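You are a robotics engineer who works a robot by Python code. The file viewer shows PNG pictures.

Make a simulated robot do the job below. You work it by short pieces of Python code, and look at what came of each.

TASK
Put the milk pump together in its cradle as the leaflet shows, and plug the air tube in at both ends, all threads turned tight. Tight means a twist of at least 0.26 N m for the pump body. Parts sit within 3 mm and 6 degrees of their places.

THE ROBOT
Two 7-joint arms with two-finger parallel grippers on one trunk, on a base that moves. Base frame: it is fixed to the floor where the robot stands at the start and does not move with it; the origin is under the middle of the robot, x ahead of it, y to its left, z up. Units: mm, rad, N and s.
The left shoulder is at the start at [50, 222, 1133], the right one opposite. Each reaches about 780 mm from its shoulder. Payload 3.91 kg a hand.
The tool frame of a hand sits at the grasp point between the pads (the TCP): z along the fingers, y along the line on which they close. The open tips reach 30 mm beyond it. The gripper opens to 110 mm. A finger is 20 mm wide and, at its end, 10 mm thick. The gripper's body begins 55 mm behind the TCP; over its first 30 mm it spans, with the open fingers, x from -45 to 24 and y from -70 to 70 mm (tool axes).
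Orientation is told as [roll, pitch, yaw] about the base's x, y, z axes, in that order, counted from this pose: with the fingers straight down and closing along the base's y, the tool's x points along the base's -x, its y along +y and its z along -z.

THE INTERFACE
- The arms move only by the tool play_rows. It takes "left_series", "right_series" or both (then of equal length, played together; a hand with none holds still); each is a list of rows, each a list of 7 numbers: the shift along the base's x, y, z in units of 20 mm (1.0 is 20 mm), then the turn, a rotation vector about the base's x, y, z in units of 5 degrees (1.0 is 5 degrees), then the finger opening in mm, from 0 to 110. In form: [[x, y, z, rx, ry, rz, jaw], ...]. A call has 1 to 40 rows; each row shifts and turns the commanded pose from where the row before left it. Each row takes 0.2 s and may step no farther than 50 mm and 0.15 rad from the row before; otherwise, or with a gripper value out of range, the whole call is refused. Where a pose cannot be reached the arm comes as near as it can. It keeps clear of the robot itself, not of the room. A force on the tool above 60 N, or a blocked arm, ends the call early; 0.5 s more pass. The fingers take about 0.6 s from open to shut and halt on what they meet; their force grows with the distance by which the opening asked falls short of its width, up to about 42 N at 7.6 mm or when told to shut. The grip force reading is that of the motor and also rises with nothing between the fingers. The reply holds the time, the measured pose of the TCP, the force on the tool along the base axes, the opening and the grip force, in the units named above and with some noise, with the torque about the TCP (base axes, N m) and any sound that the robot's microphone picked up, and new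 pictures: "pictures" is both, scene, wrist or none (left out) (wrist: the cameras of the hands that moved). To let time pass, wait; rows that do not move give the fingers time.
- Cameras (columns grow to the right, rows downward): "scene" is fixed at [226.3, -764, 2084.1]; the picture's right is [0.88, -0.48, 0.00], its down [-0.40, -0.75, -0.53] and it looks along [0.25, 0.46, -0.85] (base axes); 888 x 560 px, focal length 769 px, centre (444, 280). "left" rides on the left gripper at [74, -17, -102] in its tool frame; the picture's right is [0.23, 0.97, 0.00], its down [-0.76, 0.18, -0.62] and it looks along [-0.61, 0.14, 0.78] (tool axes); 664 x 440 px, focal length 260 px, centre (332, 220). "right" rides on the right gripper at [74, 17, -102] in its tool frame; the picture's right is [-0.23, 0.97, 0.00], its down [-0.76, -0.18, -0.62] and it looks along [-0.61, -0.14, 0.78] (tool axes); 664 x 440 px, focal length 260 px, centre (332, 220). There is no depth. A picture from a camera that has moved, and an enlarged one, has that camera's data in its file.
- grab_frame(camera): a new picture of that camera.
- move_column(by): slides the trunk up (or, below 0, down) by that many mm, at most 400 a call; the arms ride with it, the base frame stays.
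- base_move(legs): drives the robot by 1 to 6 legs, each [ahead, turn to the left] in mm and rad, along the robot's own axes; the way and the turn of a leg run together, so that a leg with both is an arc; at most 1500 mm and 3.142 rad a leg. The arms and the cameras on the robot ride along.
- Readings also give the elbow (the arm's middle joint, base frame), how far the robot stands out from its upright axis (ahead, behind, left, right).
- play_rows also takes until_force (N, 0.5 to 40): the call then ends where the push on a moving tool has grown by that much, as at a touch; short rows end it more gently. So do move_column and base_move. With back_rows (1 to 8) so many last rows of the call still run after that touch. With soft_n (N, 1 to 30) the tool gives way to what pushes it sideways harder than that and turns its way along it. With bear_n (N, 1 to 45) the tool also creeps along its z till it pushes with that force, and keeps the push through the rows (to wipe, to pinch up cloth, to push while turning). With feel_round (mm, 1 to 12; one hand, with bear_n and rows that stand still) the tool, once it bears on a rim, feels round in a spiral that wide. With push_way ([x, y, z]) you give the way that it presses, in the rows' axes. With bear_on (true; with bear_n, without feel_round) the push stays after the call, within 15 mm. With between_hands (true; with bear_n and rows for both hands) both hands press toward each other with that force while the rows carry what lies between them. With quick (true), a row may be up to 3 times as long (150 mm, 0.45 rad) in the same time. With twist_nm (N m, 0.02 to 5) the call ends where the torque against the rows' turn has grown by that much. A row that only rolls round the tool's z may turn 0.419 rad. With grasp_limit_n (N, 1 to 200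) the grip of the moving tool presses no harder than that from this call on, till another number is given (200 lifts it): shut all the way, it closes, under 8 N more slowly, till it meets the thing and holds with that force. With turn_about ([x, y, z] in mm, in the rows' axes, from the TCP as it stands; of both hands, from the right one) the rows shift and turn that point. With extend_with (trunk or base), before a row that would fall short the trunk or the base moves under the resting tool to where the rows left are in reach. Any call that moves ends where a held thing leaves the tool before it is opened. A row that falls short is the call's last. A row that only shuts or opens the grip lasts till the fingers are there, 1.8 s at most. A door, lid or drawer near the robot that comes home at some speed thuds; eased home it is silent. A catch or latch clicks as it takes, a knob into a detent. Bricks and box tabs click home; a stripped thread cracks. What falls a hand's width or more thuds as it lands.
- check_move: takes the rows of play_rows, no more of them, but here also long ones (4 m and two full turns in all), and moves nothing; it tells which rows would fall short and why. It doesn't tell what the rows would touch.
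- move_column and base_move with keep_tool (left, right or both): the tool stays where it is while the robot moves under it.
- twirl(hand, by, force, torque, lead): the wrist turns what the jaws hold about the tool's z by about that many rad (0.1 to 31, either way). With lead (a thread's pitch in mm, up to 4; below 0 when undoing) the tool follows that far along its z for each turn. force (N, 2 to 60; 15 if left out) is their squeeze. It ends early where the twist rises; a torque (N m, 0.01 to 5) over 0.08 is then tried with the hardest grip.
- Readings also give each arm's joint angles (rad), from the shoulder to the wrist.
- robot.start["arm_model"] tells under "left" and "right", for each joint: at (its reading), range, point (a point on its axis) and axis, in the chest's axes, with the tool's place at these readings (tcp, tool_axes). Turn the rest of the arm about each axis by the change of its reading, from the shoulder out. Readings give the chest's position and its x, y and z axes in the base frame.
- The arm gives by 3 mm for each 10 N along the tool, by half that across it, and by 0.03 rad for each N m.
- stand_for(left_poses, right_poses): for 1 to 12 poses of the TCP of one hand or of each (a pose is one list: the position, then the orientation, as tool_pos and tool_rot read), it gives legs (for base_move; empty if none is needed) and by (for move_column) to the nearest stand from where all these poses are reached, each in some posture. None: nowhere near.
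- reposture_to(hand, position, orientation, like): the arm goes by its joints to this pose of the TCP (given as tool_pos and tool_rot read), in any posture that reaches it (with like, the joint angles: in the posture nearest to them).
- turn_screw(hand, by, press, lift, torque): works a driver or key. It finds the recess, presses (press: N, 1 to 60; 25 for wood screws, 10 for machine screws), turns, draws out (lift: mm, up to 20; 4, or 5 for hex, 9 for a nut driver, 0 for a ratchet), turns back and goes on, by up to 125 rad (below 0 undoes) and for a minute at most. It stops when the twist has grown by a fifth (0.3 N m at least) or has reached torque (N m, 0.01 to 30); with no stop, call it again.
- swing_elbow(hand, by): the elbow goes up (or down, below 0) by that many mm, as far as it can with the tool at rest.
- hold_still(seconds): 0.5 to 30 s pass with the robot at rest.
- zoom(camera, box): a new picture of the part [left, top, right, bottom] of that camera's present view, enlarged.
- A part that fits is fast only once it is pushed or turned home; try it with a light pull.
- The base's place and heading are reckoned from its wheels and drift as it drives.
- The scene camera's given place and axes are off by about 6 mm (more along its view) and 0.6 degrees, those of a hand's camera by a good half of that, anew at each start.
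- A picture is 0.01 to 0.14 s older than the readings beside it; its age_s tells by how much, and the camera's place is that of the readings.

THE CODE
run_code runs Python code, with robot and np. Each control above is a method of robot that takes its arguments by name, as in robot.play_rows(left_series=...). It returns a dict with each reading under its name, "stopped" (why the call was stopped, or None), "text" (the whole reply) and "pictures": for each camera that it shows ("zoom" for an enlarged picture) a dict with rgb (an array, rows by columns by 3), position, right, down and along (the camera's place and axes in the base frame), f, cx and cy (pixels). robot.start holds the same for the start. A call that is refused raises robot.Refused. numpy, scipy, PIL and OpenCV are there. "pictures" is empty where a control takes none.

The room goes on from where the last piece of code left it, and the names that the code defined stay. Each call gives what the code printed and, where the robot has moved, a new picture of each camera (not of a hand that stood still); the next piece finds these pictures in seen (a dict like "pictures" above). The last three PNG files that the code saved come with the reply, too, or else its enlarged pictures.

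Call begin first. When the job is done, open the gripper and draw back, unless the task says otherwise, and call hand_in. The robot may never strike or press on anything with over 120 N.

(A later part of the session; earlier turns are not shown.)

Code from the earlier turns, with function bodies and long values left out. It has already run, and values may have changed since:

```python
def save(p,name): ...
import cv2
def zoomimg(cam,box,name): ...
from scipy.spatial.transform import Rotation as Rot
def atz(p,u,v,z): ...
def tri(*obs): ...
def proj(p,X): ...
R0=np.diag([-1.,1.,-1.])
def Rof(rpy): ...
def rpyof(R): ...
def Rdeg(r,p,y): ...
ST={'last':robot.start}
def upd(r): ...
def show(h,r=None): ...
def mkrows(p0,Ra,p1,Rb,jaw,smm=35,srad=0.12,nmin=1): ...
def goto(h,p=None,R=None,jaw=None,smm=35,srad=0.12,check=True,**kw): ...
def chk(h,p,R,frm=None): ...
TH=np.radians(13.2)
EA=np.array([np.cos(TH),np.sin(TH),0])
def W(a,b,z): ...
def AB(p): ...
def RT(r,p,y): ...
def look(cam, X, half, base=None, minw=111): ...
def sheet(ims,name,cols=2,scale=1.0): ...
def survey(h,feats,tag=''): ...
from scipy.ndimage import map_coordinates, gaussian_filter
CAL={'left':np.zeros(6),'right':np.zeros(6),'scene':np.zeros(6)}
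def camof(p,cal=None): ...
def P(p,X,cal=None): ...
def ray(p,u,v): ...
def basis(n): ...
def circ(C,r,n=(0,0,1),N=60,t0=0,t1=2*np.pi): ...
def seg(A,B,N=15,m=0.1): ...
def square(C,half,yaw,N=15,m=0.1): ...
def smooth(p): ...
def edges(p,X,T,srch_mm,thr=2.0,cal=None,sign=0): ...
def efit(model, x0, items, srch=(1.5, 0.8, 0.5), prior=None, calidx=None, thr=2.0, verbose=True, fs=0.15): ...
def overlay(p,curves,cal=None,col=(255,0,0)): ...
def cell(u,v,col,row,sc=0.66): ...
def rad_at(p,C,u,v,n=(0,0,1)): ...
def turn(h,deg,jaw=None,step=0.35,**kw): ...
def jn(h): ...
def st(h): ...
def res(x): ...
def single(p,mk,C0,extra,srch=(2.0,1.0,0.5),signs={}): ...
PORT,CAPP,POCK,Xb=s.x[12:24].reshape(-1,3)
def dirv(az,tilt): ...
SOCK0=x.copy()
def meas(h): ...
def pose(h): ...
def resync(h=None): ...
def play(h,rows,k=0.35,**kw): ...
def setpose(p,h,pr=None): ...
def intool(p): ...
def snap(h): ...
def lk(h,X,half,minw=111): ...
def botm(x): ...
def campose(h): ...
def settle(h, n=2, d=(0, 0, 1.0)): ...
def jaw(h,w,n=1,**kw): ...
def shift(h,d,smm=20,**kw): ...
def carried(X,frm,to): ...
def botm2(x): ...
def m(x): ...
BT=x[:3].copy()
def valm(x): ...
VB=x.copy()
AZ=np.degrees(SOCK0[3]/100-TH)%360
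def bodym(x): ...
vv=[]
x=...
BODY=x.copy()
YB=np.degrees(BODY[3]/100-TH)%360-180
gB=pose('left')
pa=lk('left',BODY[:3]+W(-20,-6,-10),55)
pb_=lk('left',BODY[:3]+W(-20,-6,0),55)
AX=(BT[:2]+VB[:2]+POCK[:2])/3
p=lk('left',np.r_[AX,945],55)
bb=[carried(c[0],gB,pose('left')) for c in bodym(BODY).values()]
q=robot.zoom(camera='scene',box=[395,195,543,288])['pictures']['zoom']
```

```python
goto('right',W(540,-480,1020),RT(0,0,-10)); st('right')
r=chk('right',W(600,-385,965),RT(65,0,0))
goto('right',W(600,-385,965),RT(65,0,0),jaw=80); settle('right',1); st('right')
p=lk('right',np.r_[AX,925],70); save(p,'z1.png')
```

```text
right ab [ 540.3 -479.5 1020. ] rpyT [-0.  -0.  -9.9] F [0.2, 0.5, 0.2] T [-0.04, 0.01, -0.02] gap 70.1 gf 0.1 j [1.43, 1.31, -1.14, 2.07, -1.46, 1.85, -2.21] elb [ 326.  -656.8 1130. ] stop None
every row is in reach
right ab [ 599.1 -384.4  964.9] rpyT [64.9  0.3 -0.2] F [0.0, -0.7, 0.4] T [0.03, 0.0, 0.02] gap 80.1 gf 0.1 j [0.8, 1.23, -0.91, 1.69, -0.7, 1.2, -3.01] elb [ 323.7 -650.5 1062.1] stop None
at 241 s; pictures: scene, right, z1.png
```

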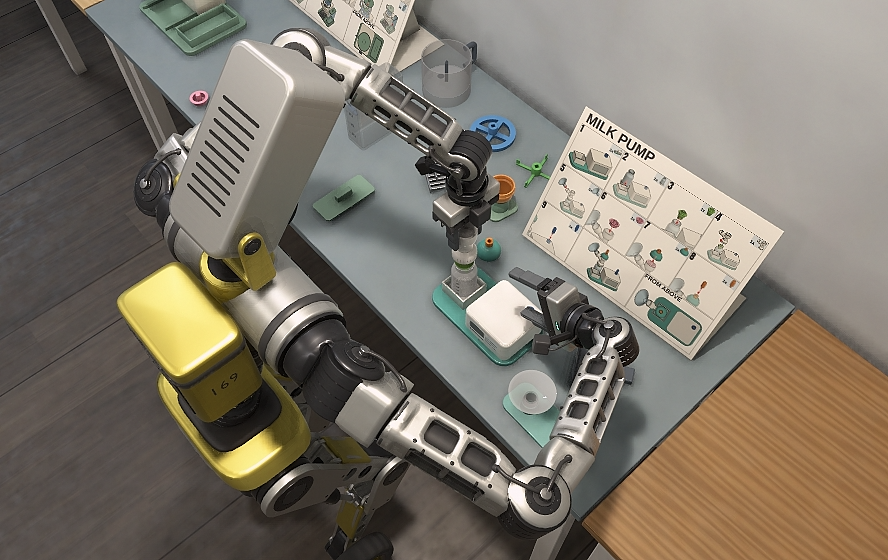

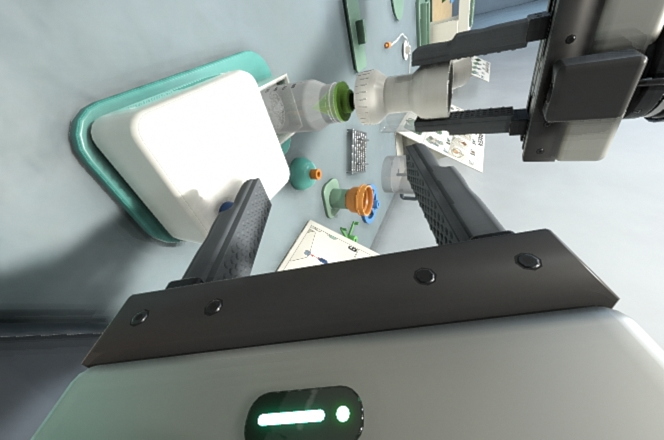

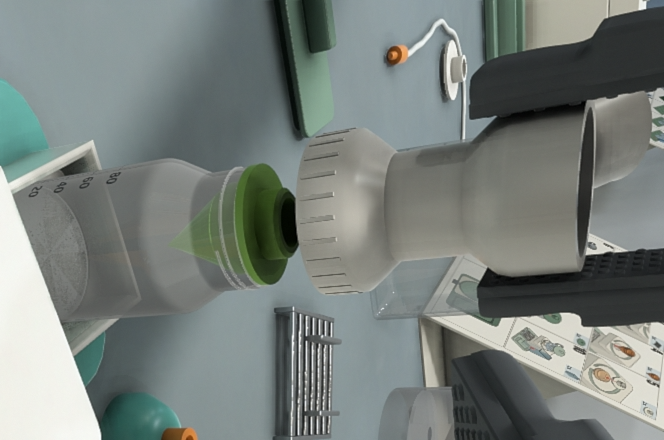

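```python
def upright(p,X,half=60,size=(520,640),up=(0,0,1)):
    o,Rc=camof(p); al=np.array(X,float)-o; d=np.linalg.norm(al); al/=d
    ri=np.cross(al,up); ri/=np.linalg.norm(ri); dn=np.cross(al,ri); Wd,H=size; f=H/2*d/half
    K=np.array([[p['f'],0,p['cx']-.5],[0,p['f'],p['cy']-.5],[0,0,1]]); Kv=np.array([[f,0,Wd/2-.5],[0,f,H/2-.5],[0,0,1]])
    Hm=K@Rc.T@np.stack([ri,dn,al],1)@np.linalg.inv(Kv)
    im=cv2.warpPerspective(np.ascontiguousarray(p['rgb']),Hm,size,flags=cv2.INTER_CUBIC|cv2.WARP_INVERSE_MAP)
    return dict(rgb=im,position=o,right=ri,down=dn,along=al,f=f,cx=Wd/2,cy=H/2,cam='virt')
CAL['virt']=np.zeros(6)
def side(z=925,half=45,h='right'):
    return upright(lk(h,np.r_[AX,z],half*0.85),np.r_[AX,z],half)
u0=side(915)
r=shift('left',[0,0,-30],smm=1.5,until_force=3); st('left')
u1=side(915)
axis=seg(np.r_[AX,860],np.r_[AX,960],21,0)
sheet([overlay(u0,[axis]),overlay(u1,[axis])],'z1.png')
```

```text
left ab [ 598.1 -221.8  970.9] rpyT [  0.1   0.2 -90.2] F [0.8, -0.3, 0.3] T [-0.05, 0.0, 0.0] gap 43.1 gf 42.2 j [2.15, -0.15, -2.2, 1.42, -0.79, 1.08, 2.74] elb [ 483.2    8.7 1288. ] stop None
at 245 s; pictures: scene, left, z1.png
```

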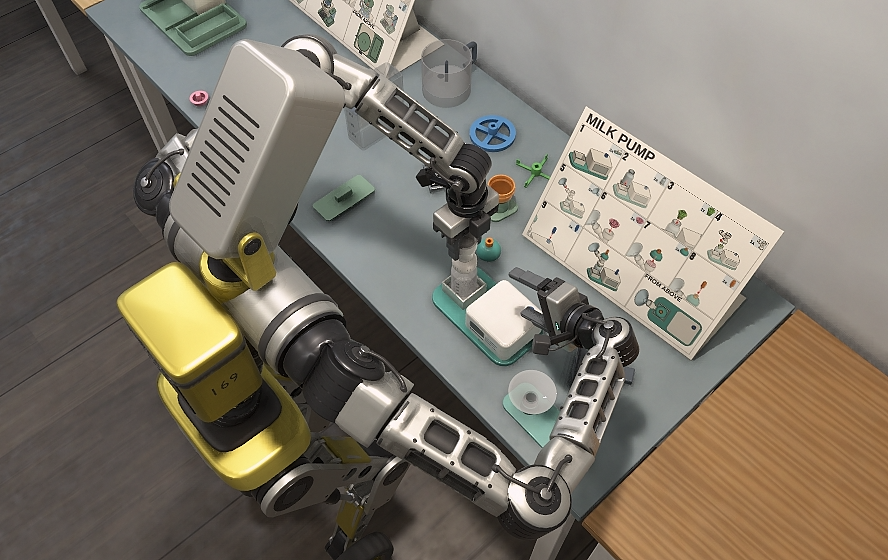

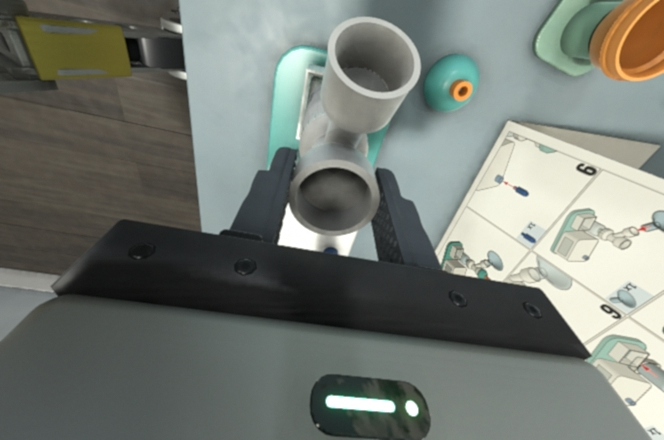

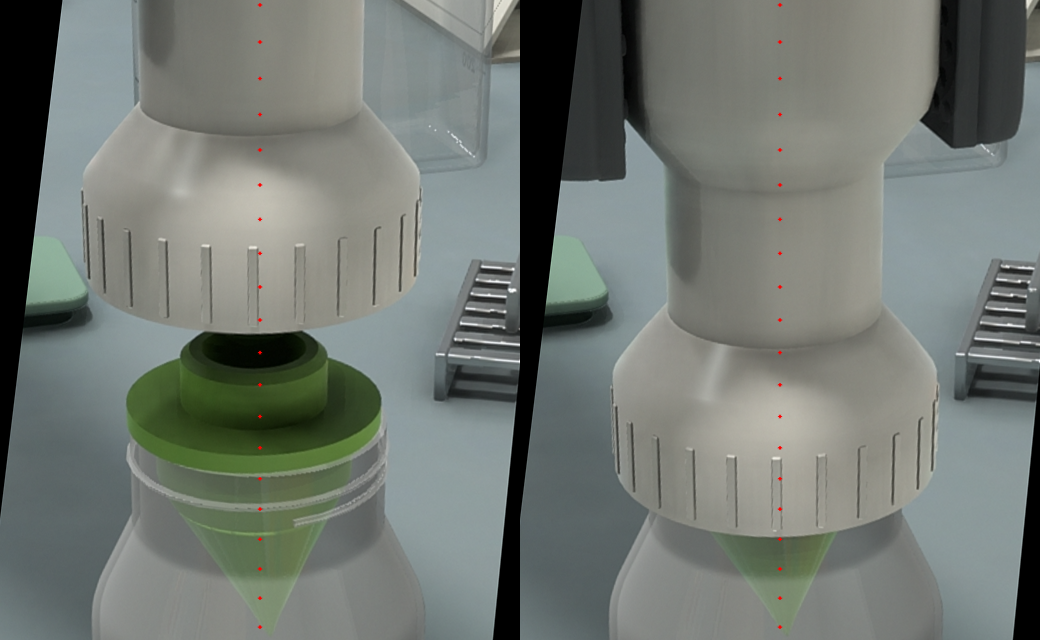

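```python
r=shift('left',[0,0,-8],smm=0.8,until_force=3); st('left'); print(meas('left')[0])
u1=side(900)
sheet([overlay(u1,[axis])],'z1.png',1)
print(r['text'])
```

```text
STOPPED: stopped in row 3 (left hand): the force on the tool changed by as much as was asked; the commanded pose now lies on the row's line, as far along as the tool got
left ab [ 598.3 -222.4  971. ] rpyT [  0.1   0.3 -90.3] F [0.5, 0.1, 0.9] T [0.0, 0.02, 0.0] gap 43.1 gf 41.6 j [2.15, -0.15, -2.2, 1.42, -0.79, 1.08, 2.74] elb [ 482.7    8.4 1284.7] stop stopped in row 3 (left hand): the force on the tool changed by as much as was asked; the commanded pose now lies on the row's line, as far along as the tool got
[633.3 -79.9 971. ]
clock: 246.2
left_tool_pos: [633.3, -79.9, 971.0]
left_tool_rot: [0.001, 0.005, -1.345]
left_contact_force: [0.5, 0.1, 0.9]
left_wrist_torque: [0.0, 0.02, 0.0]
left_finger_gap: 43.1
left_grasp_force: 41.6
left_joint angles: [2.152, -0.154, -2.204, 1.421, -0.792, 1.08, 2.738]
left_elbow: [468.0, 118.4, 1284.7]
right_tool_pos: [671.0, -236.7, 964.2]
right_tool_rot: [1.134, 0.006, 0.226]
right_contact_force: [0.5, 0.1, 0.3]
right_wrist_torque: [-0.01, -0.01, 0.02]
right_finger_gap: 80.1
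right_grasp_force: 0.0
right_joint angles: [0.801, 1.225, -0.906, 1.688, -0.7, 1.203, -3.007]
right_elbow: [462.8, -554.3, 1062.5]
left joints allow a turn about the tool's z of: [5.934, -0.524]
trunk travel left (down, up): [-377.0, 105.0]
robot x, y, heading: [208.6, -103.0, 0.229]
stands out: [471.0, 293.0, 293.0, 562.0]
chest position: [212.7, -104.1, 1135.1]
chest axes: [[0.9733, 0.2297, 0.0], [-0.2297, 0.9733, 0.0], [0.0, 0.0, 1.0]]
stopped in row 3 (left hand): the force on the tool changed by as much as was asked; the commanded pose now lies on the row's line, as far along as the tool got
at 246 s; pictures: scene, z1.png
```

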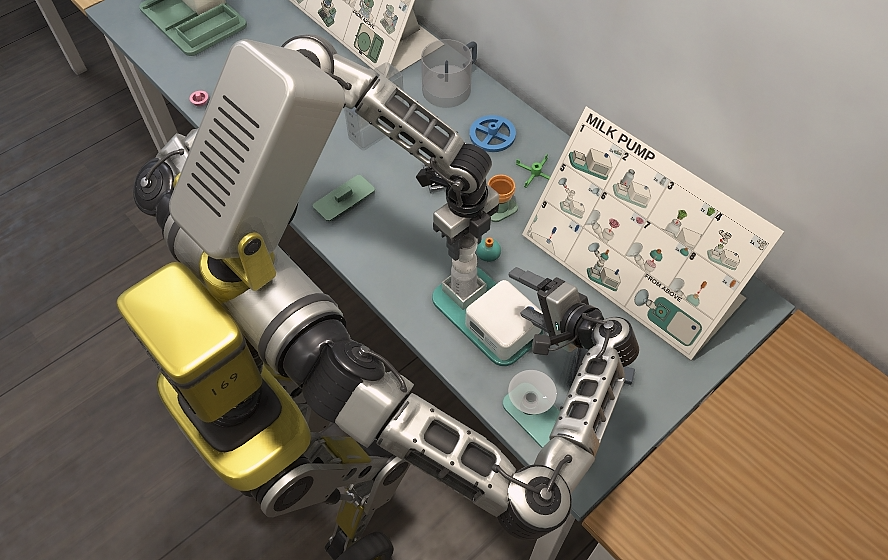

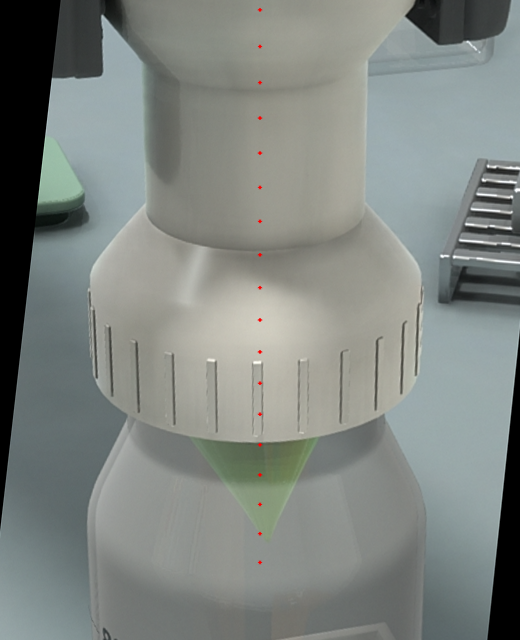

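```python
def tyaw(h):
    R=meas(h)[1]; return np.degrees(Rot.from_matrix(Rot.from_euler('z',-TH).as_matrix()@R@R0).as_euler('xyz')[2])
def collar_z(u,z0=890):
    # bottom front edge of the collar in the upright side view
    o=u['position']; d=(o[:2]-AX)/np.linalg.norm(o[:2]-AX); a0=np.arctan2(d[1],d[0])
    zs=np.arange(878,895,0.05); im=smooth(u).mean(2); acc=0
    for a in np.linspace(-0.25,0.25,11):
        X=np.stack([np.full_like(zs,AX[0]+23.2*np.cos(a0+a)),np.full_like(zs,AX[1]+23.2*np.sin(a0+a)),zs],1); uv=P(u,X)
        acc=acc+map_coordinates(im,[uv[:,1]-.5,uv[:,0]-.5],order=1)
    return zs[np.argmax(np.gradient(acc))]
LOG=[]
def rec(r,tag=''):
    u=side(900); pm=meas('left')[0]
    print(tag,'yaw %.1f'%tyaw('left'),'ab',AB(pm),'collar %.2f'%collar_z(u),'F',r['left_contact_force'],'T',r['left_wrist_torque'],'j7',r['left_joint angles'][6],r['stopped']); LOG.append(u)
rec(ST['last'])
for i in range(4):
    r=play('left',[[0,0,0,0,0,-1.0,0.]]*6,bear_n=4,twist_nm=0.15); rec(r)
    if r['stopped']: break
print(r['text'])
sheet(LOG[-4:],'z1.png',4,0.6)
```

```text
yaw -90.3 ab [ 598.3 -222.4  971. ] collar 893.15 F [0.5, 0.1, 0.9] T [0.0, 0.02, 0.0] j7 2.738 stopped in row 3 (left hand): the force on the tool changed by as much as was asked; the commanded pose now lies on the row's line, as far along as the tool got
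 yaw -119.7 ab [ 598.5 -222.5  970.8] collar 892.80 F [0.5, 1.0, 2.5] T [0.02, 0.05, 0.02] j7 2.281 None
 yaw -149.8 ab [ 598.1 -222.6  970.6] collar 892.50 F [0.6, -0.5, 2.5] T [0.01, 0.02, 0.03] j7 1.805 None
 yaw -179.9 ab [ 599.1 -223.1  969.6] collar 892.05 F [0.5, -0.5, 4.8] T [0.05, 0.07, 0.05] j7 1.309 None
 yaw 150.3 ab [ 598.8 -222.7  969.5] collar 892.20 F [1.1, 0.2, 3.6] T [0.04, -0.1, 0.03] j7 0.819 None
clock: 252.6
left_tool_pos: [633.8, -80.1, 969.5]
left_tool_rot: [0.0, 0.013, 2.853]
left_contact_force: [1.1, 0.2, 3.6]
left_wrist_torque: [0.04, -0.1, 0.03]
left_finger_gap: 43.1
left_grasp_force: 41.8
left_joint angles: [1.934, -0.028, -1.927, 1.438, -1.154, 1.274, 0.819]
left_elbow: [490.6, 162.8, 1234.8]
right_tool_pos: [671.0, -236.7, 964.3]
right_tool_rot: [1.132, 0.004, 0.228]
right_contact_force: [-0.5, 0.0, -0.6]
right_wrist_torque: [0.0, -0.03, 0.04]
right_finger_gap: 80.1
right_grasp_force: 0.0
right_joint angles: [0.801, 1.225, -0.906, 1.688, -0.7, 1.203, -3.007]
right_elbow: [465.6, -556.7, 1065.1]
left joints allow a turn about the tool's z of: [3.84, -2.618]
trunk travel left (down, up): [-377.0, 105.0]
robot x, y, heading: [208.6, -103.0, 0.229]
stands out: [510.0, 293.0, 293.0, 562.0]
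chest position: [212.6, -104.0, 1135.1]
chest axes: [[0.9733, 0.2297, 0.0001], [-0.2297, 0.9733, -0.0001], [-0.0001, 0.0001, 1.0]]
at 253 s; pictures: scene, left, z1.png
```

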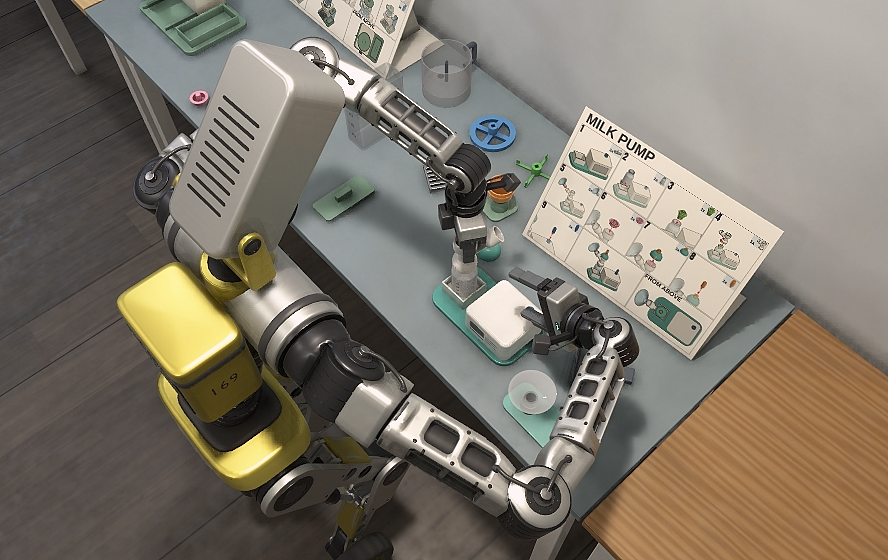

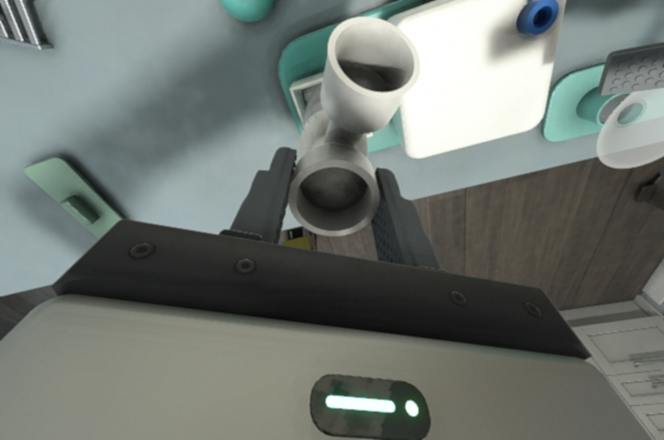

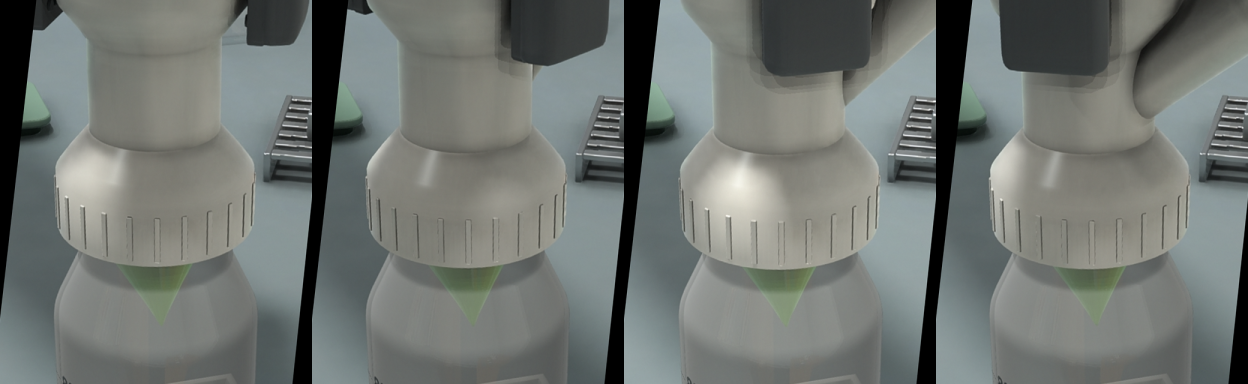

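```python
def screwrows(h,deg,n,gain=0.6,dz=0):
    p,R=meas(h); pc,Rc=campose(h); p=(p+pc)/2
    zt=(R[:,2]+Rc[:,2])/2; rv=np.cross(zt,[0,0,-1.])*gain   # tilt correction
    dp=np.r_[(AX-p[:2])*0.4,dz]
    return [[*map(float,dp/n/20),float(np.degrees(rv[0])/n/5),float(np.degrees(rv[1])/n/5),deg/n/5,0.]]*n
for i in range(7):
    r=play('left',screwrows('left',-30,6),bear_n=4,twist_nm=0.15); rec(r); print('   rot',r['left_tool_rot'])
    if r['stopped']: break
sheet(LOG[-4:],'z1.png',4,0.6)
```

```text
yaw 120.2 ab [ 599.1 -223.2  969.1] collar 891.65 F [2.3, 0.5, 4.3] T [-0.01, -0.26, 0.04] j7 0.307 None
   rot [-0.006, 0.006, 2.328]
 yaw 90.2 ab [ 598.3 -221.8  969.5] collar 891.65 F [3.0, -1.2, 2.7] T [-0.13, -0.31, 0.0] j7 -0.202 None
   rot [-0.002, 0.002, 1.805]
 yaw 60.1 ab [ 598.5 -223.   969.2] collar 891.05 F [2.2, -0.7, 4.5] T [-0.3, -0.3, 0.04] j7 -0.719 None
   rot [0.002, -0.003, 1.28]
 yaw 29.9 ab [ 597.2 -222.   968.7] collar 891.05 F [2.0, -1.1, 3.4] T [-0.31, -0.28, 0.05] j7 -1.234 None
   rot [0.0, -0.006, 0.752]
 yaw 0.1 ab [ 597.2 -221.6  968.4] collar 890.85 F [0.4, -2.1, 2.8] T [-0.33, -0.07, 0.03] j7 -1.744 None
   rot [0.002, -0.005, 0.233]
 yaw -29.8 ab [ 597.  -219.9  968. ] collar 890.65 F [-0.5, -1.5, 4.2] T [-0.22, 0.05, 0.04] j7 -2.267 None
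   rot [0.002, -0.004, -0.29]
 yaw -60.1 ab [ 599.2 -220.8  967.1] collar 890.95 F [0.4, -2.5, 3.1] T [-0.18, -0.01, 0.04] j7 -2.796 None
   rot [-0.004, -0.004, -0.818]
at 264 s; pictures: scene, left, z1.png
```

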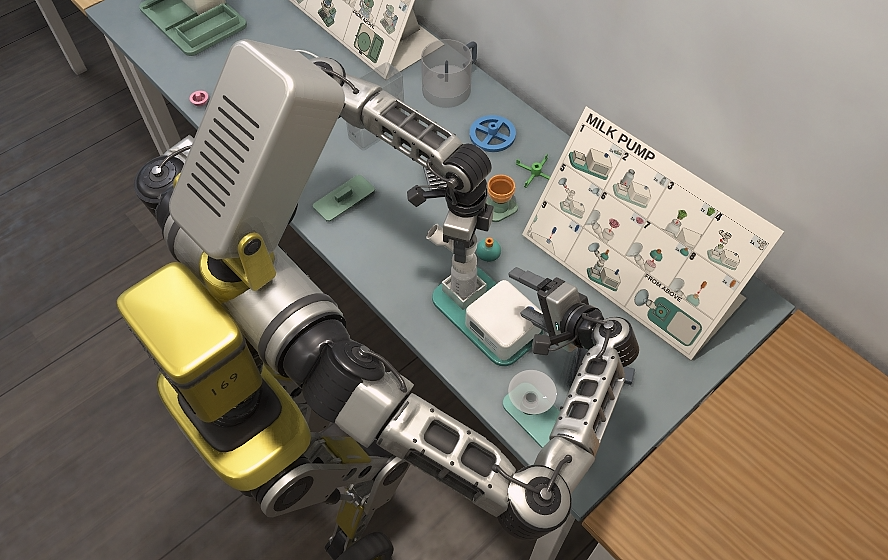

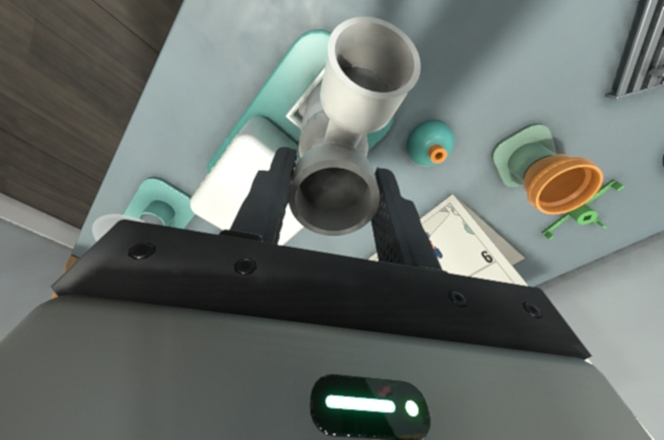

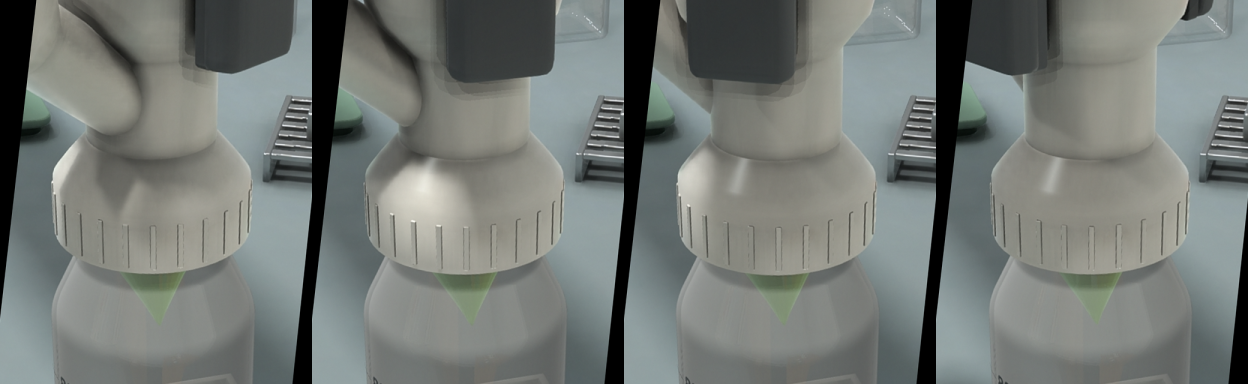

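```python
jaw('left',62,3); resync('left'); st('left')
shift('left',[0,0,62],smm=12)
def bodyfit(ps,x0):
    def m(x): return bodym(np.r_[x,BODY[4:]])
    x=efit(m,x0,[(p,k,s_) for p in ps for k,s_ in(('o',1),('i',-1),('so',1),('si',-1))],(2,1.5,1.2,0.8),fs=0.3); print('body',AB(x[:3]),'az',np.degrees(x[3]/100-TH)%360); return np.r_[x,BODY[4:]]
x0=np.r_[AX,966,(TH+np.radians(120))*100]
vv=[]
for yw in(-55,30,120):
    goto('left',np.r_[AX,1032],RT(0,0,yw),jaw=100,srad=0.14); settle('left',2); vv.append(lk('left',x0[:3]+W(-12,20,0),55))
B1=bodyfit(vv,x0); st('left')
sheet([overlay(p,bodym(B1).values()) for p in vv],'z1.png')
```

```text
left ab [ 600.2 -220.3  967.2] rpyT [  0.2   0.1 -60.1] F [0.4, 0.4, 0.8] T [0.04, -0.02, -0.02] gap 62.0 gf 0.0 j [1.7, 0.02, -1.66, 1.43, -1.44, 1.51, -2.8] elb [ 529.2   57.1 1171.6] stop None
efit n/med mm [(23, 0.7), (59, 0.42), (32, 0.25), (45, 0.29), (60, 0.18), (60, 0.19), (53, 0.29), (60, 0.2), (22, 0.27), (60, 0.1), (30, 0.41), (29, 0.39)]
body [ 598.7 -221.6  965.8] az 120.23113721699754
left ab [ 598.8 -222.8 1031.4] rpyT [ -0.    0.2 119.9] F [-0.6, 0.9, -0.7] T [-0.03, 0.01, 0.02] gap 100.0 gf 0.0 j [2.01, -0.02, -1.83, 1.38, -1.08, 1.41, 0.25] elb [ 505.4   49.3 1253.9] stop None
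at 277 s; pictures: scene, left, z1.png
```

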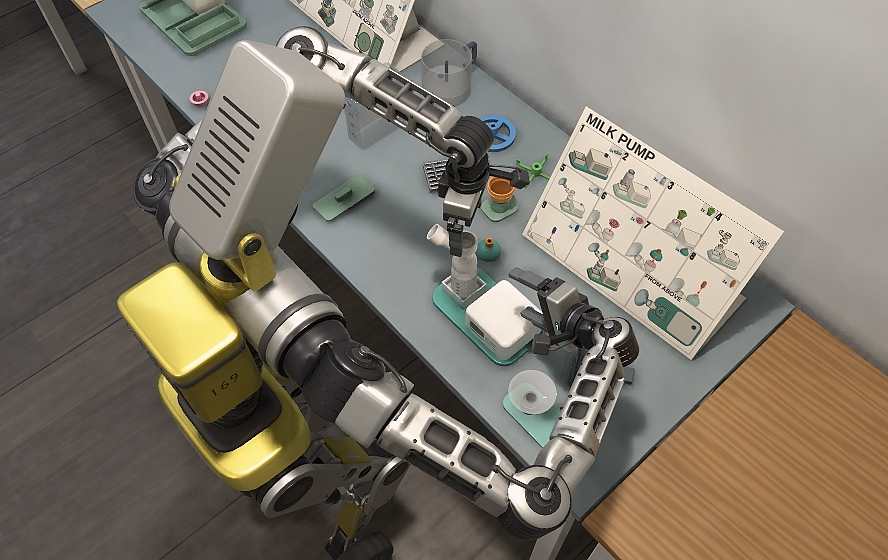

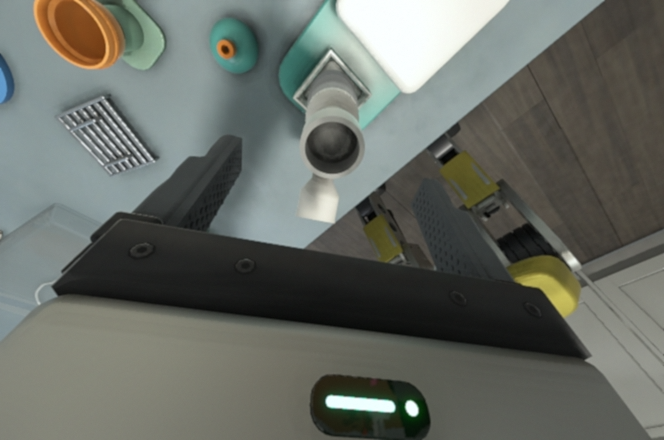

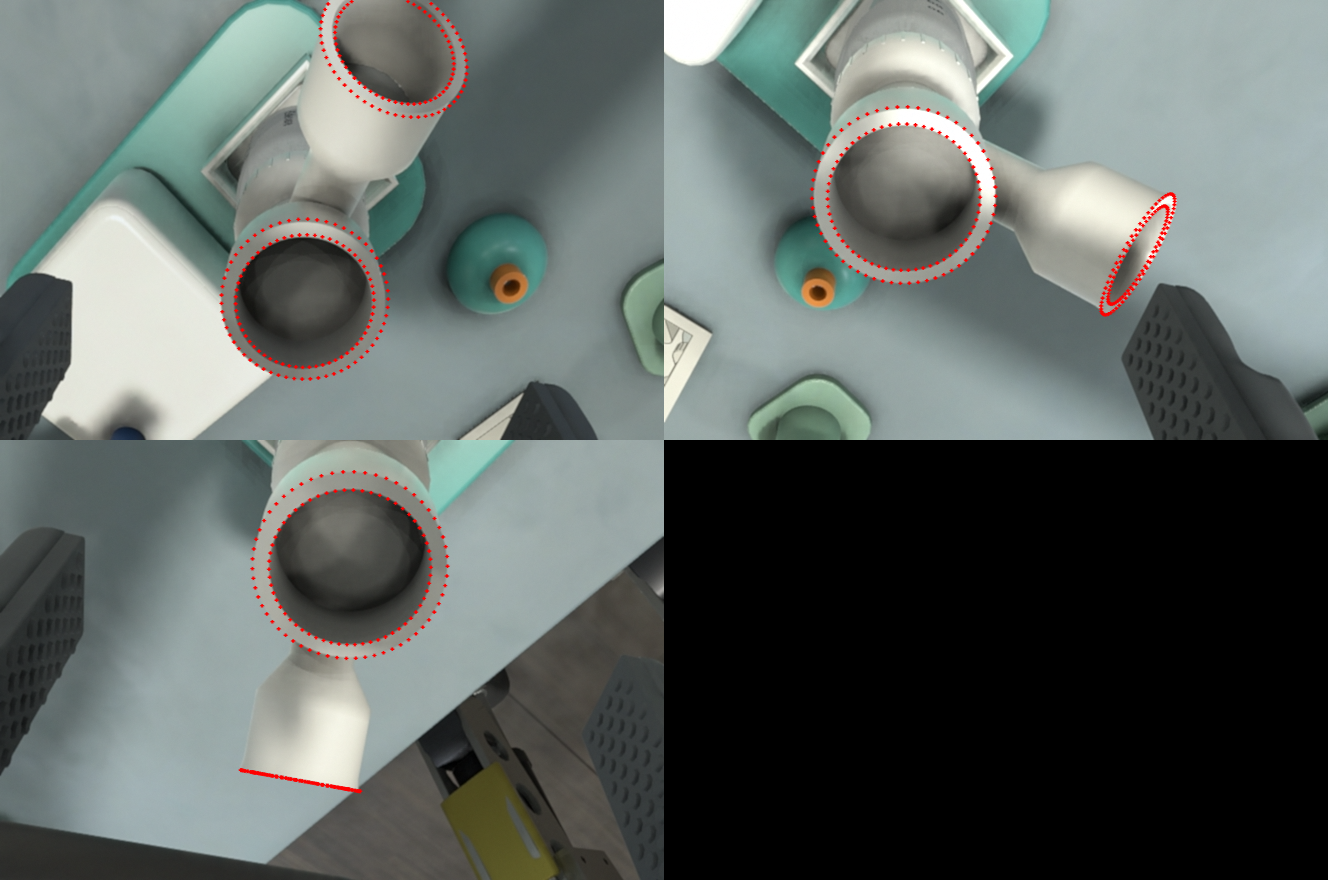

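```python
AX=(B1[:2]+AX)/2
goto('left',np.r_[AX,1000],RT(0,0,120.2),jaw=62); settle('left',2)
goto('left',np.r_[AX,968],RT(0,0,120.2),smm=6,until_force=4); st('left')
jaw('left',49,2); jaw('left',0,6,grasp_limit_n=42); st('left')
def screwrows(h,deg,n,dz=0):
    # comply with side loads instead of chasing the axis
    F=np.array(ST['last'][h+'_contact_force']); 
    dp=np.r_[np.where(np.abs(F[:2])>1.2,F[:2]*0.2,0),dz]
    p,R=meas(h); pc,Rc=campose(h); zt=(R[:,2]+Rc[:,2])/2; rv=np.cross(zt,[0,0,-1.])*0.3
    return [[*map(float,dp/n/20),float(np.degrees(rv[0])/n/5),float(np.degrees(rv[1])/n/5),deg/n/5,0.]]*n
for i in range(5):
    r=play('left',screwrows('left',-10,5),bear_n=3,twist_nm=0.15); rec(r)
    if r['stopped'] or abs(r['left_wrist_torque'][2])>0.15: break
sheet(LOG[-4:],'z1.png',4,0.6)
```

```text
left ab [ 598.6 -221.1  967.8] rpyT [ -0.    0.1 120.1] F [0.4, 0.6, -0.1] T [-0.01, 0.0, -0.02] gap 61.8 gf 0.2 j [1.91, -0.02, -1.91, 1.43, -1.17, 1.3, 0.29] elb [ 515.    47.9 1227.7] stop None
left ab [ 598.6 -221.1  967.8] rpyT [ -0.    0.1 120.1] F [-0.4, 1.0, -0.2] T [0.0, 0.02, 0.0] gap 43.1 gf 41.9 j [1.91, -0.02, -1.91, 1.43, -1.17, 1.3, 0.29] elb [ 515.    47.9 1227.7] stop None
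 yaw 110.2 ab [ 597.5 -222.   968. ] collar 889.70 F [1.0, -0.8, 3.1] T [-0.18, 0.07, 0.01] j7 0.131 None
 yaw 99.9 ab [ 597.7 -221.5  967.9] collar 889.95 F [1.6, -0.7, 3.2] T [-0.04, -0.08, 0.05] j7 -0.044 None
 yaw 90.0 ab [ 599.2 -222.7  967.3] collar 889.70 F [0.9, 0.3, 2.5] T [-0.09, -0.1, 0.03] j7 -0.218 None
 yaw 80.4 ab [ 599.  -222.4  967.2] collar 889.60 F [0.3, 0.4, 4.1] T [-0.03, 0.0, 0.02] j7 -0.38 None
 yaw 70.3 ab [ 598.9 -222.2  967.2] collar 889.60 F [0.9, -0.2, 2.7] T [-0.02, -0.03, 0.07] j7 -0.552 None
at 289 s; pictures: scene, left, z1.png
```

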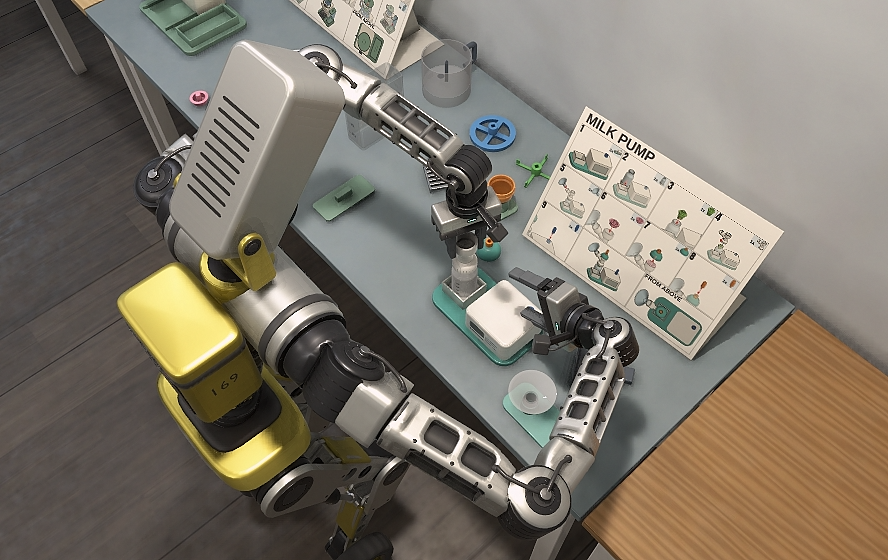

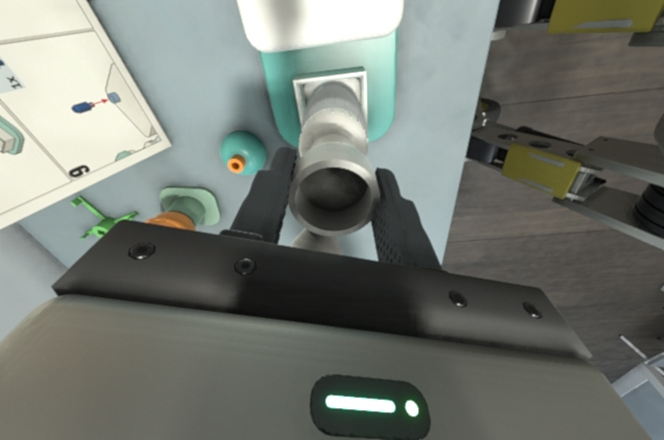

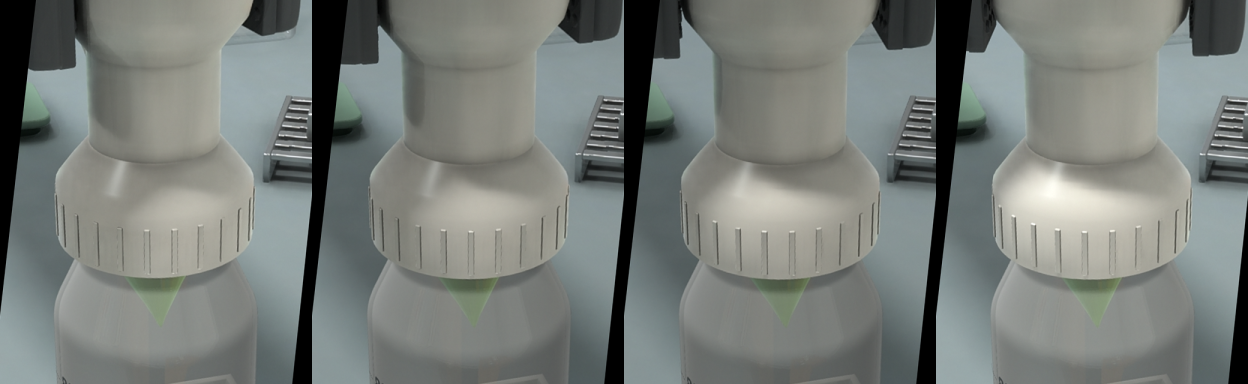

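```python
for i in range(13):
    r=play('left',screwrows('left',-10,5),bear_n=3,twist_nm=0.12); rec(r)
    if r['stopped'] or abs(r['left_wrist_torque'][2])>0.12: break
sheet(LOG[-4:],'z1.png',4,0.6)
```

```text
yaw 60.3 ab [ 598.8 -222.2  967.1] collar 889.55 F [0.5, -0.7, 2.9] T [0.02, 0.01, 0.04] j7 -0.719 None
 yaw 50.2 ab [ 599.  -221.5  966.8] collar 889.50 F [1.1, 0.8, 3.7] T [-0.01, 0.0, 0.04] j7 -0.892 None
 yaw 40.4 ab [ 599.3 -221.6  966.7] collar 889.40 F [0.4, -0.2, 3.1] T [-0.04, -0.02, 0.03] j7 -1.063 None
 yaw 30.2 ab [ 599.3 -221.7  966.6] collar 889.30 F [0.5, 0.0, 3.2] T [0.03, 0.01, 0.01] j7 -1.237 None
 yaw 20.1 ab [ 599.1 -221.7  966.5] collar 889.30 F [0.8, 0.1, 2.7] T [0.01, 0.01, 0.06] j7 -1.41 None
 yaw 10.3 ab [ 599.3 -221.6  966.4] collar 889.25 F [-0.2, -0.5, 1.9] T [-0.02, 0.03, 0.01] j7 -1.581 None
 yaw 0.3 ab [ 599.3 -221.8  966.3] collar 889.10 F [-0.1, 0.3, 1.9] T [0.01, -0.01, 0.05] j7 -1.752 None
 yaw -9.7 ab [ 599.1 -221.9  966.3] collar 889.00 F [0.2, 0.8, 3.3] T [0.01, 0.03, 0.02] j7 -1.923 None
 yaw -19.9 ab [ 597.8 -221.7  966.5] collar 889.05 F [0.5, -0.7, 3.4] T [-0.08, -0.08, 0.07] j7 -2.098 None
 yaw -29.8 ab [ 598.  -221.9  966.4] collar 888.90 F [0.1, 0.0, 2.1] T [0.05, 0.01, 0.01] j7 -2.269 None
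 yaw -40.0 ab [ 598.1 -222.2  965.5] collar 888.75 F [1.4, -1.0, 3.6] T [-0.08, -0.15, 0.03] j7 -2.45 None
 yaw -49.8 ab [ 597.9 -221.8  965.5] collar 888.85 F [0.3, -0.2, 2.4] T [-0.01, -0.03, 0.04] j7 -2.62 None
 yaw -59.7 ab [ 597.7 -222.   965.4] collar 888.60 F [0.5, 0.1, 3.3] T [0.0, 0.02, 0.01] j7 -2.793 None
at 307 s; pictures: scene, left, z1.png
```

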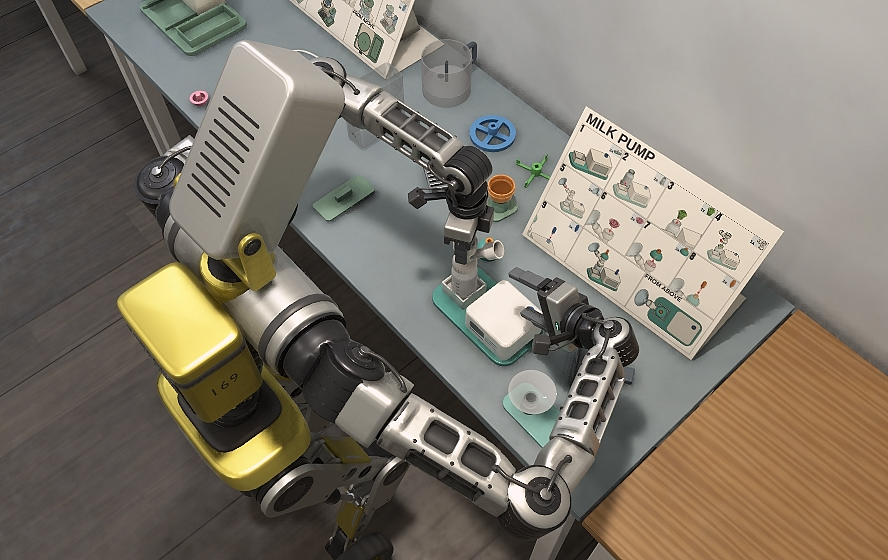

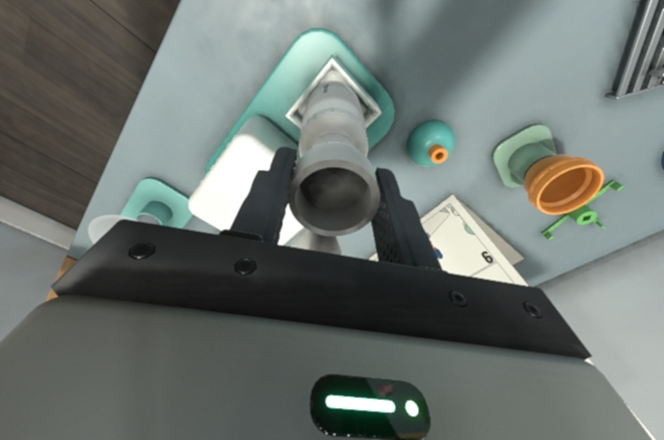

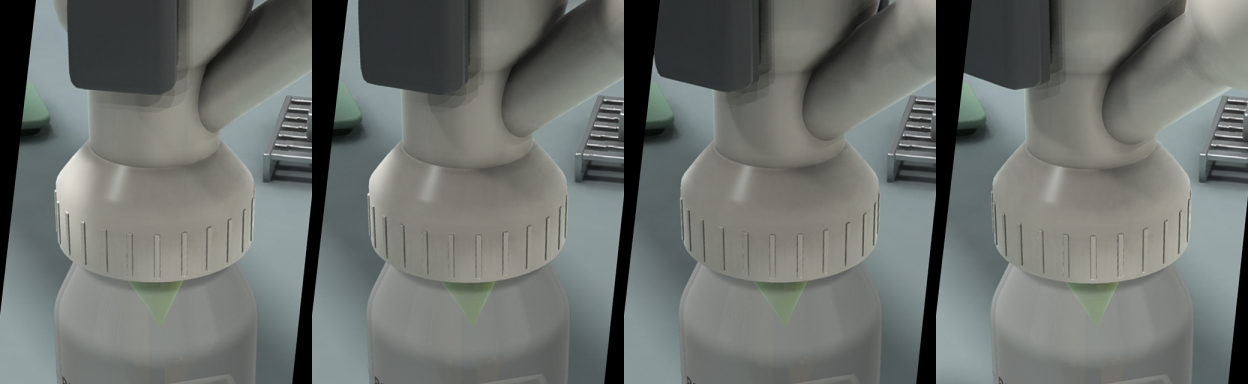

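```python
def regrip(az,newyaw,ztop,look=True):
    global AX,B1
    jaw('left',62,3); resync('left')
    y0=tyaw('left'); 
    goto('left',np.r_[AX,ztop+66],None,smm=12)
    x0=np.r_[AX,ztop,(TH+np.radians(az))*100]; vv=[]
    for yw in np.linspace(y0,newyaw,3):
        goto('left',np.r_[AX,ztop+66],RT(0,0,yw),jaw=100,srad=0.14); settle('left',2); vv.append(lk('left',x0[:3]+24*dirv(x0[3]/100,np.pi/2),55))
    B1=bodyfit(vv,x0); AX=(B1[:2]+AX)/2
    sheet([overlay(p,bodym(B1).values()) for p in vv],'z2.png',3,0.66)
    a=np.degrees(B1[3]/100-TH); yw=newyaw+((a-newyaw+90)%180-90)
    goto('left',np.r_[AX,ztop+34],RT(0,0,yw),jaw=62); settle('left',2)
    goto('left',np.r_[AX,B1[2]+2],RT(0,0,yw),smm=6,until_force=4)
    jaw('left',49,2); jaw('left',0,6,grasp_limit_n=42); st('left')
regrip(-60,120,964.3)
for i in range(18):
    r=play('left',screwrows('left',-10,5),bear_n=3,twist_nm=0.12); rec(r)
    if r['stopped'] or abs(r['left_wrist_torque'][2])>0.12: break
sheet(LOG[-4:],'z1.png',4,0.6)
```

```text
efit n/med mm [(26, 0.25), (60, 0.29), (29, 0.29), (29, 0.3), (60, 0.21), (60, 0.09), (31, 0.31), (47, 0.24), (30, 0.51), (60, 0.38), (11, 0.26), (42, 0.36)]
body [ 599.4 -222.3  964. ] az 299.55035036081296
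left ab [ 599.1 -222.   965.9] rpyT [  0.   -0.  119.5] F [0.8, -0.4, -0.4] T [0.05, 0.01, 0.03] gap 43.1 gf 42.3 j [1.92, -0.04, -1.93, 1.42, -1.14, 1.28, 0.27] elb [ 509.4   41.7 1232.9] stop None
 yaw 110.0 ab [ 599.3 -222.   965.8] collar 888.55 F [0.0, 0.4, 2.5] T [-0.05, -0.02, 0.07] j7 0.11 None
 yaw 100.0 ab [ 599.4 -221.7  965.7] collar 888.50 F [-0.3, -0.5, 3.0] T [-0.04, 0.04, 0.07] j7 -0.058 None
 yaw 90.0 ab [ 599.2 -222.   965.7] collar 888.35 F [0.2, 0.4, 3.0] T [0.1, -0.03, 0.17] j7 -0.225 None
at 330 s; pictures: scene, left, z2.png, z1.png
```

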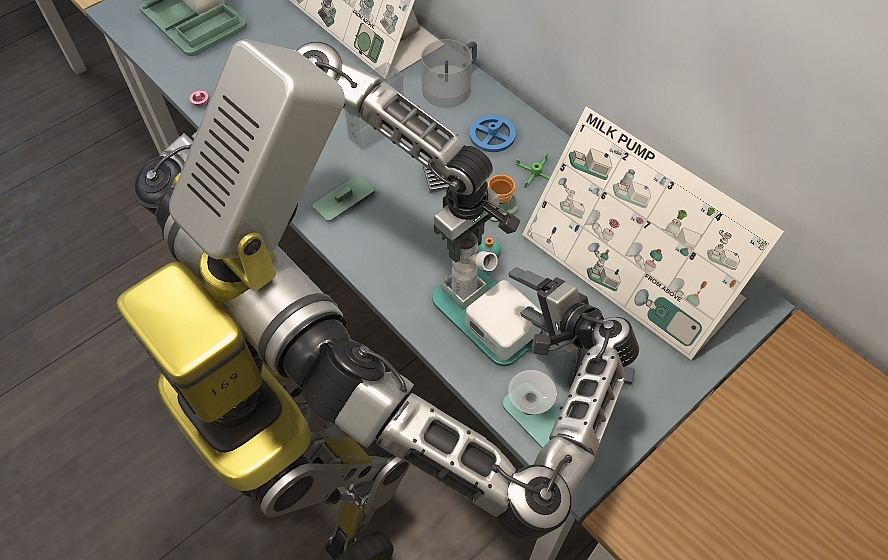

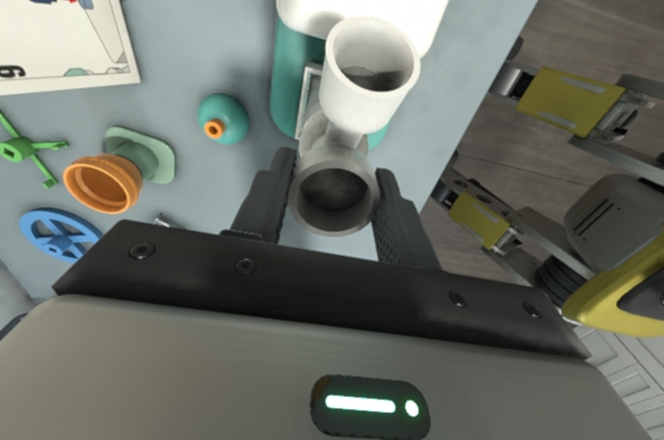

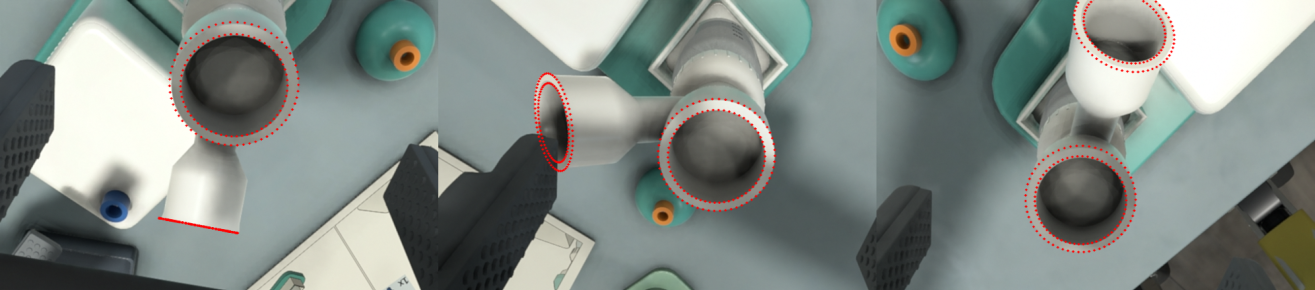

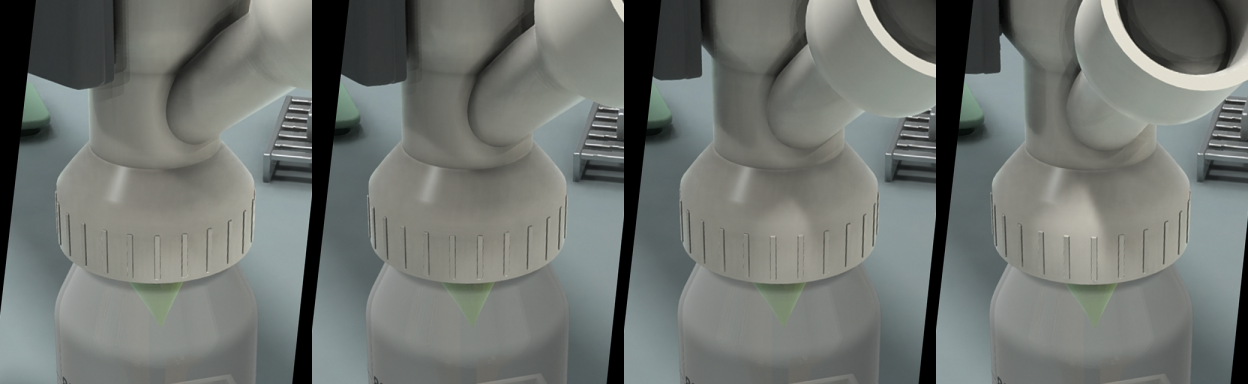

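```python
def meanT(h,n=4):
    Ts=[];Fs=[]
    for i in range(n):
        r=upd(robot.hold_still(seconds=0.5)); Ts.append(r[h+'_wrist_torque']); Fs.append(r[h+'_mean force'])
    return np.mean(Ts,0),np.mean(Fs,0)
ref=robot.zoom(camera='scene',box=[420,270,568,363])['pictures']['zoom']
def cradleshift():
    q=robot.zoom(camera='scene',box=[420,270,568,363])['pictures']['zoom']
    a=cv2.cvtColor(ref['rgb'][180:480,60:420],cv2.COLOR_RGB2GRAY).astype(np.float32);b=cv2.cvtColor(q['rgb'][180:480,60:420],cv2.COLOR_RGB2GRAY).astype(np.float32)
    cc,Wm=cv2.findTransformECC(a,b,np.eye(2,3,dtype=np.float32),cv2.MOTION_TRANSLATION); return np.round(Wm[:,2],1).tolist()
T,F=meanT('left'); print(tyaw('left'),np.round(T,3).tolist(),F)
for i in range(8):
    r=play('left',[[0,0,0,0,0,-0.2,0.]]*2); T,F=meanT('left',3); print('%.1f'%tyaw('left'),np.round(T,3).tolist(),F,cradleshift())
    if T[2]>0.27: break
```

```text
89.76051578500892 [0.09, -0.05, 0.085] [0.7 1.1 2.9]
87.7 [0.087, -0.03, 0.097] [0.5 0.7 3.1] [-0.0, 0.0]
86.1 [0.073, -0.003, 0.097] [0.7 0.8 3.3] [-0.0, 0.0]
84.1 [0.057, -0.01, 0.11] [0.5 0.7 2.8] [-0.0, 0.0]
81.9 [0.053, -0.023, 0.137] [0.5 0.9 3. ] [-0.0, 0.0]
79.8 [0.163, -0.083, 0.157] [0.6 1.2 2.6] [0.0, 0.10000000149011612]
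77.8 [0.083, -0.037, 0.157] [1.  1.1 3. ] [0.0, 0.10000000149011612]
76.0 [0.137, -0.023, 0.19] [0.5 1.3 2.7] [0.0, 0.10000000149011612]
73.9 [0.097, -0.027, 0.177] [0.9 1.4 3.1] [0.0, 0.10000000149011612]
at 349 s; pictures: scene, left, 583_zoom.png, 588_zoom.png, 593_zoom.png
```

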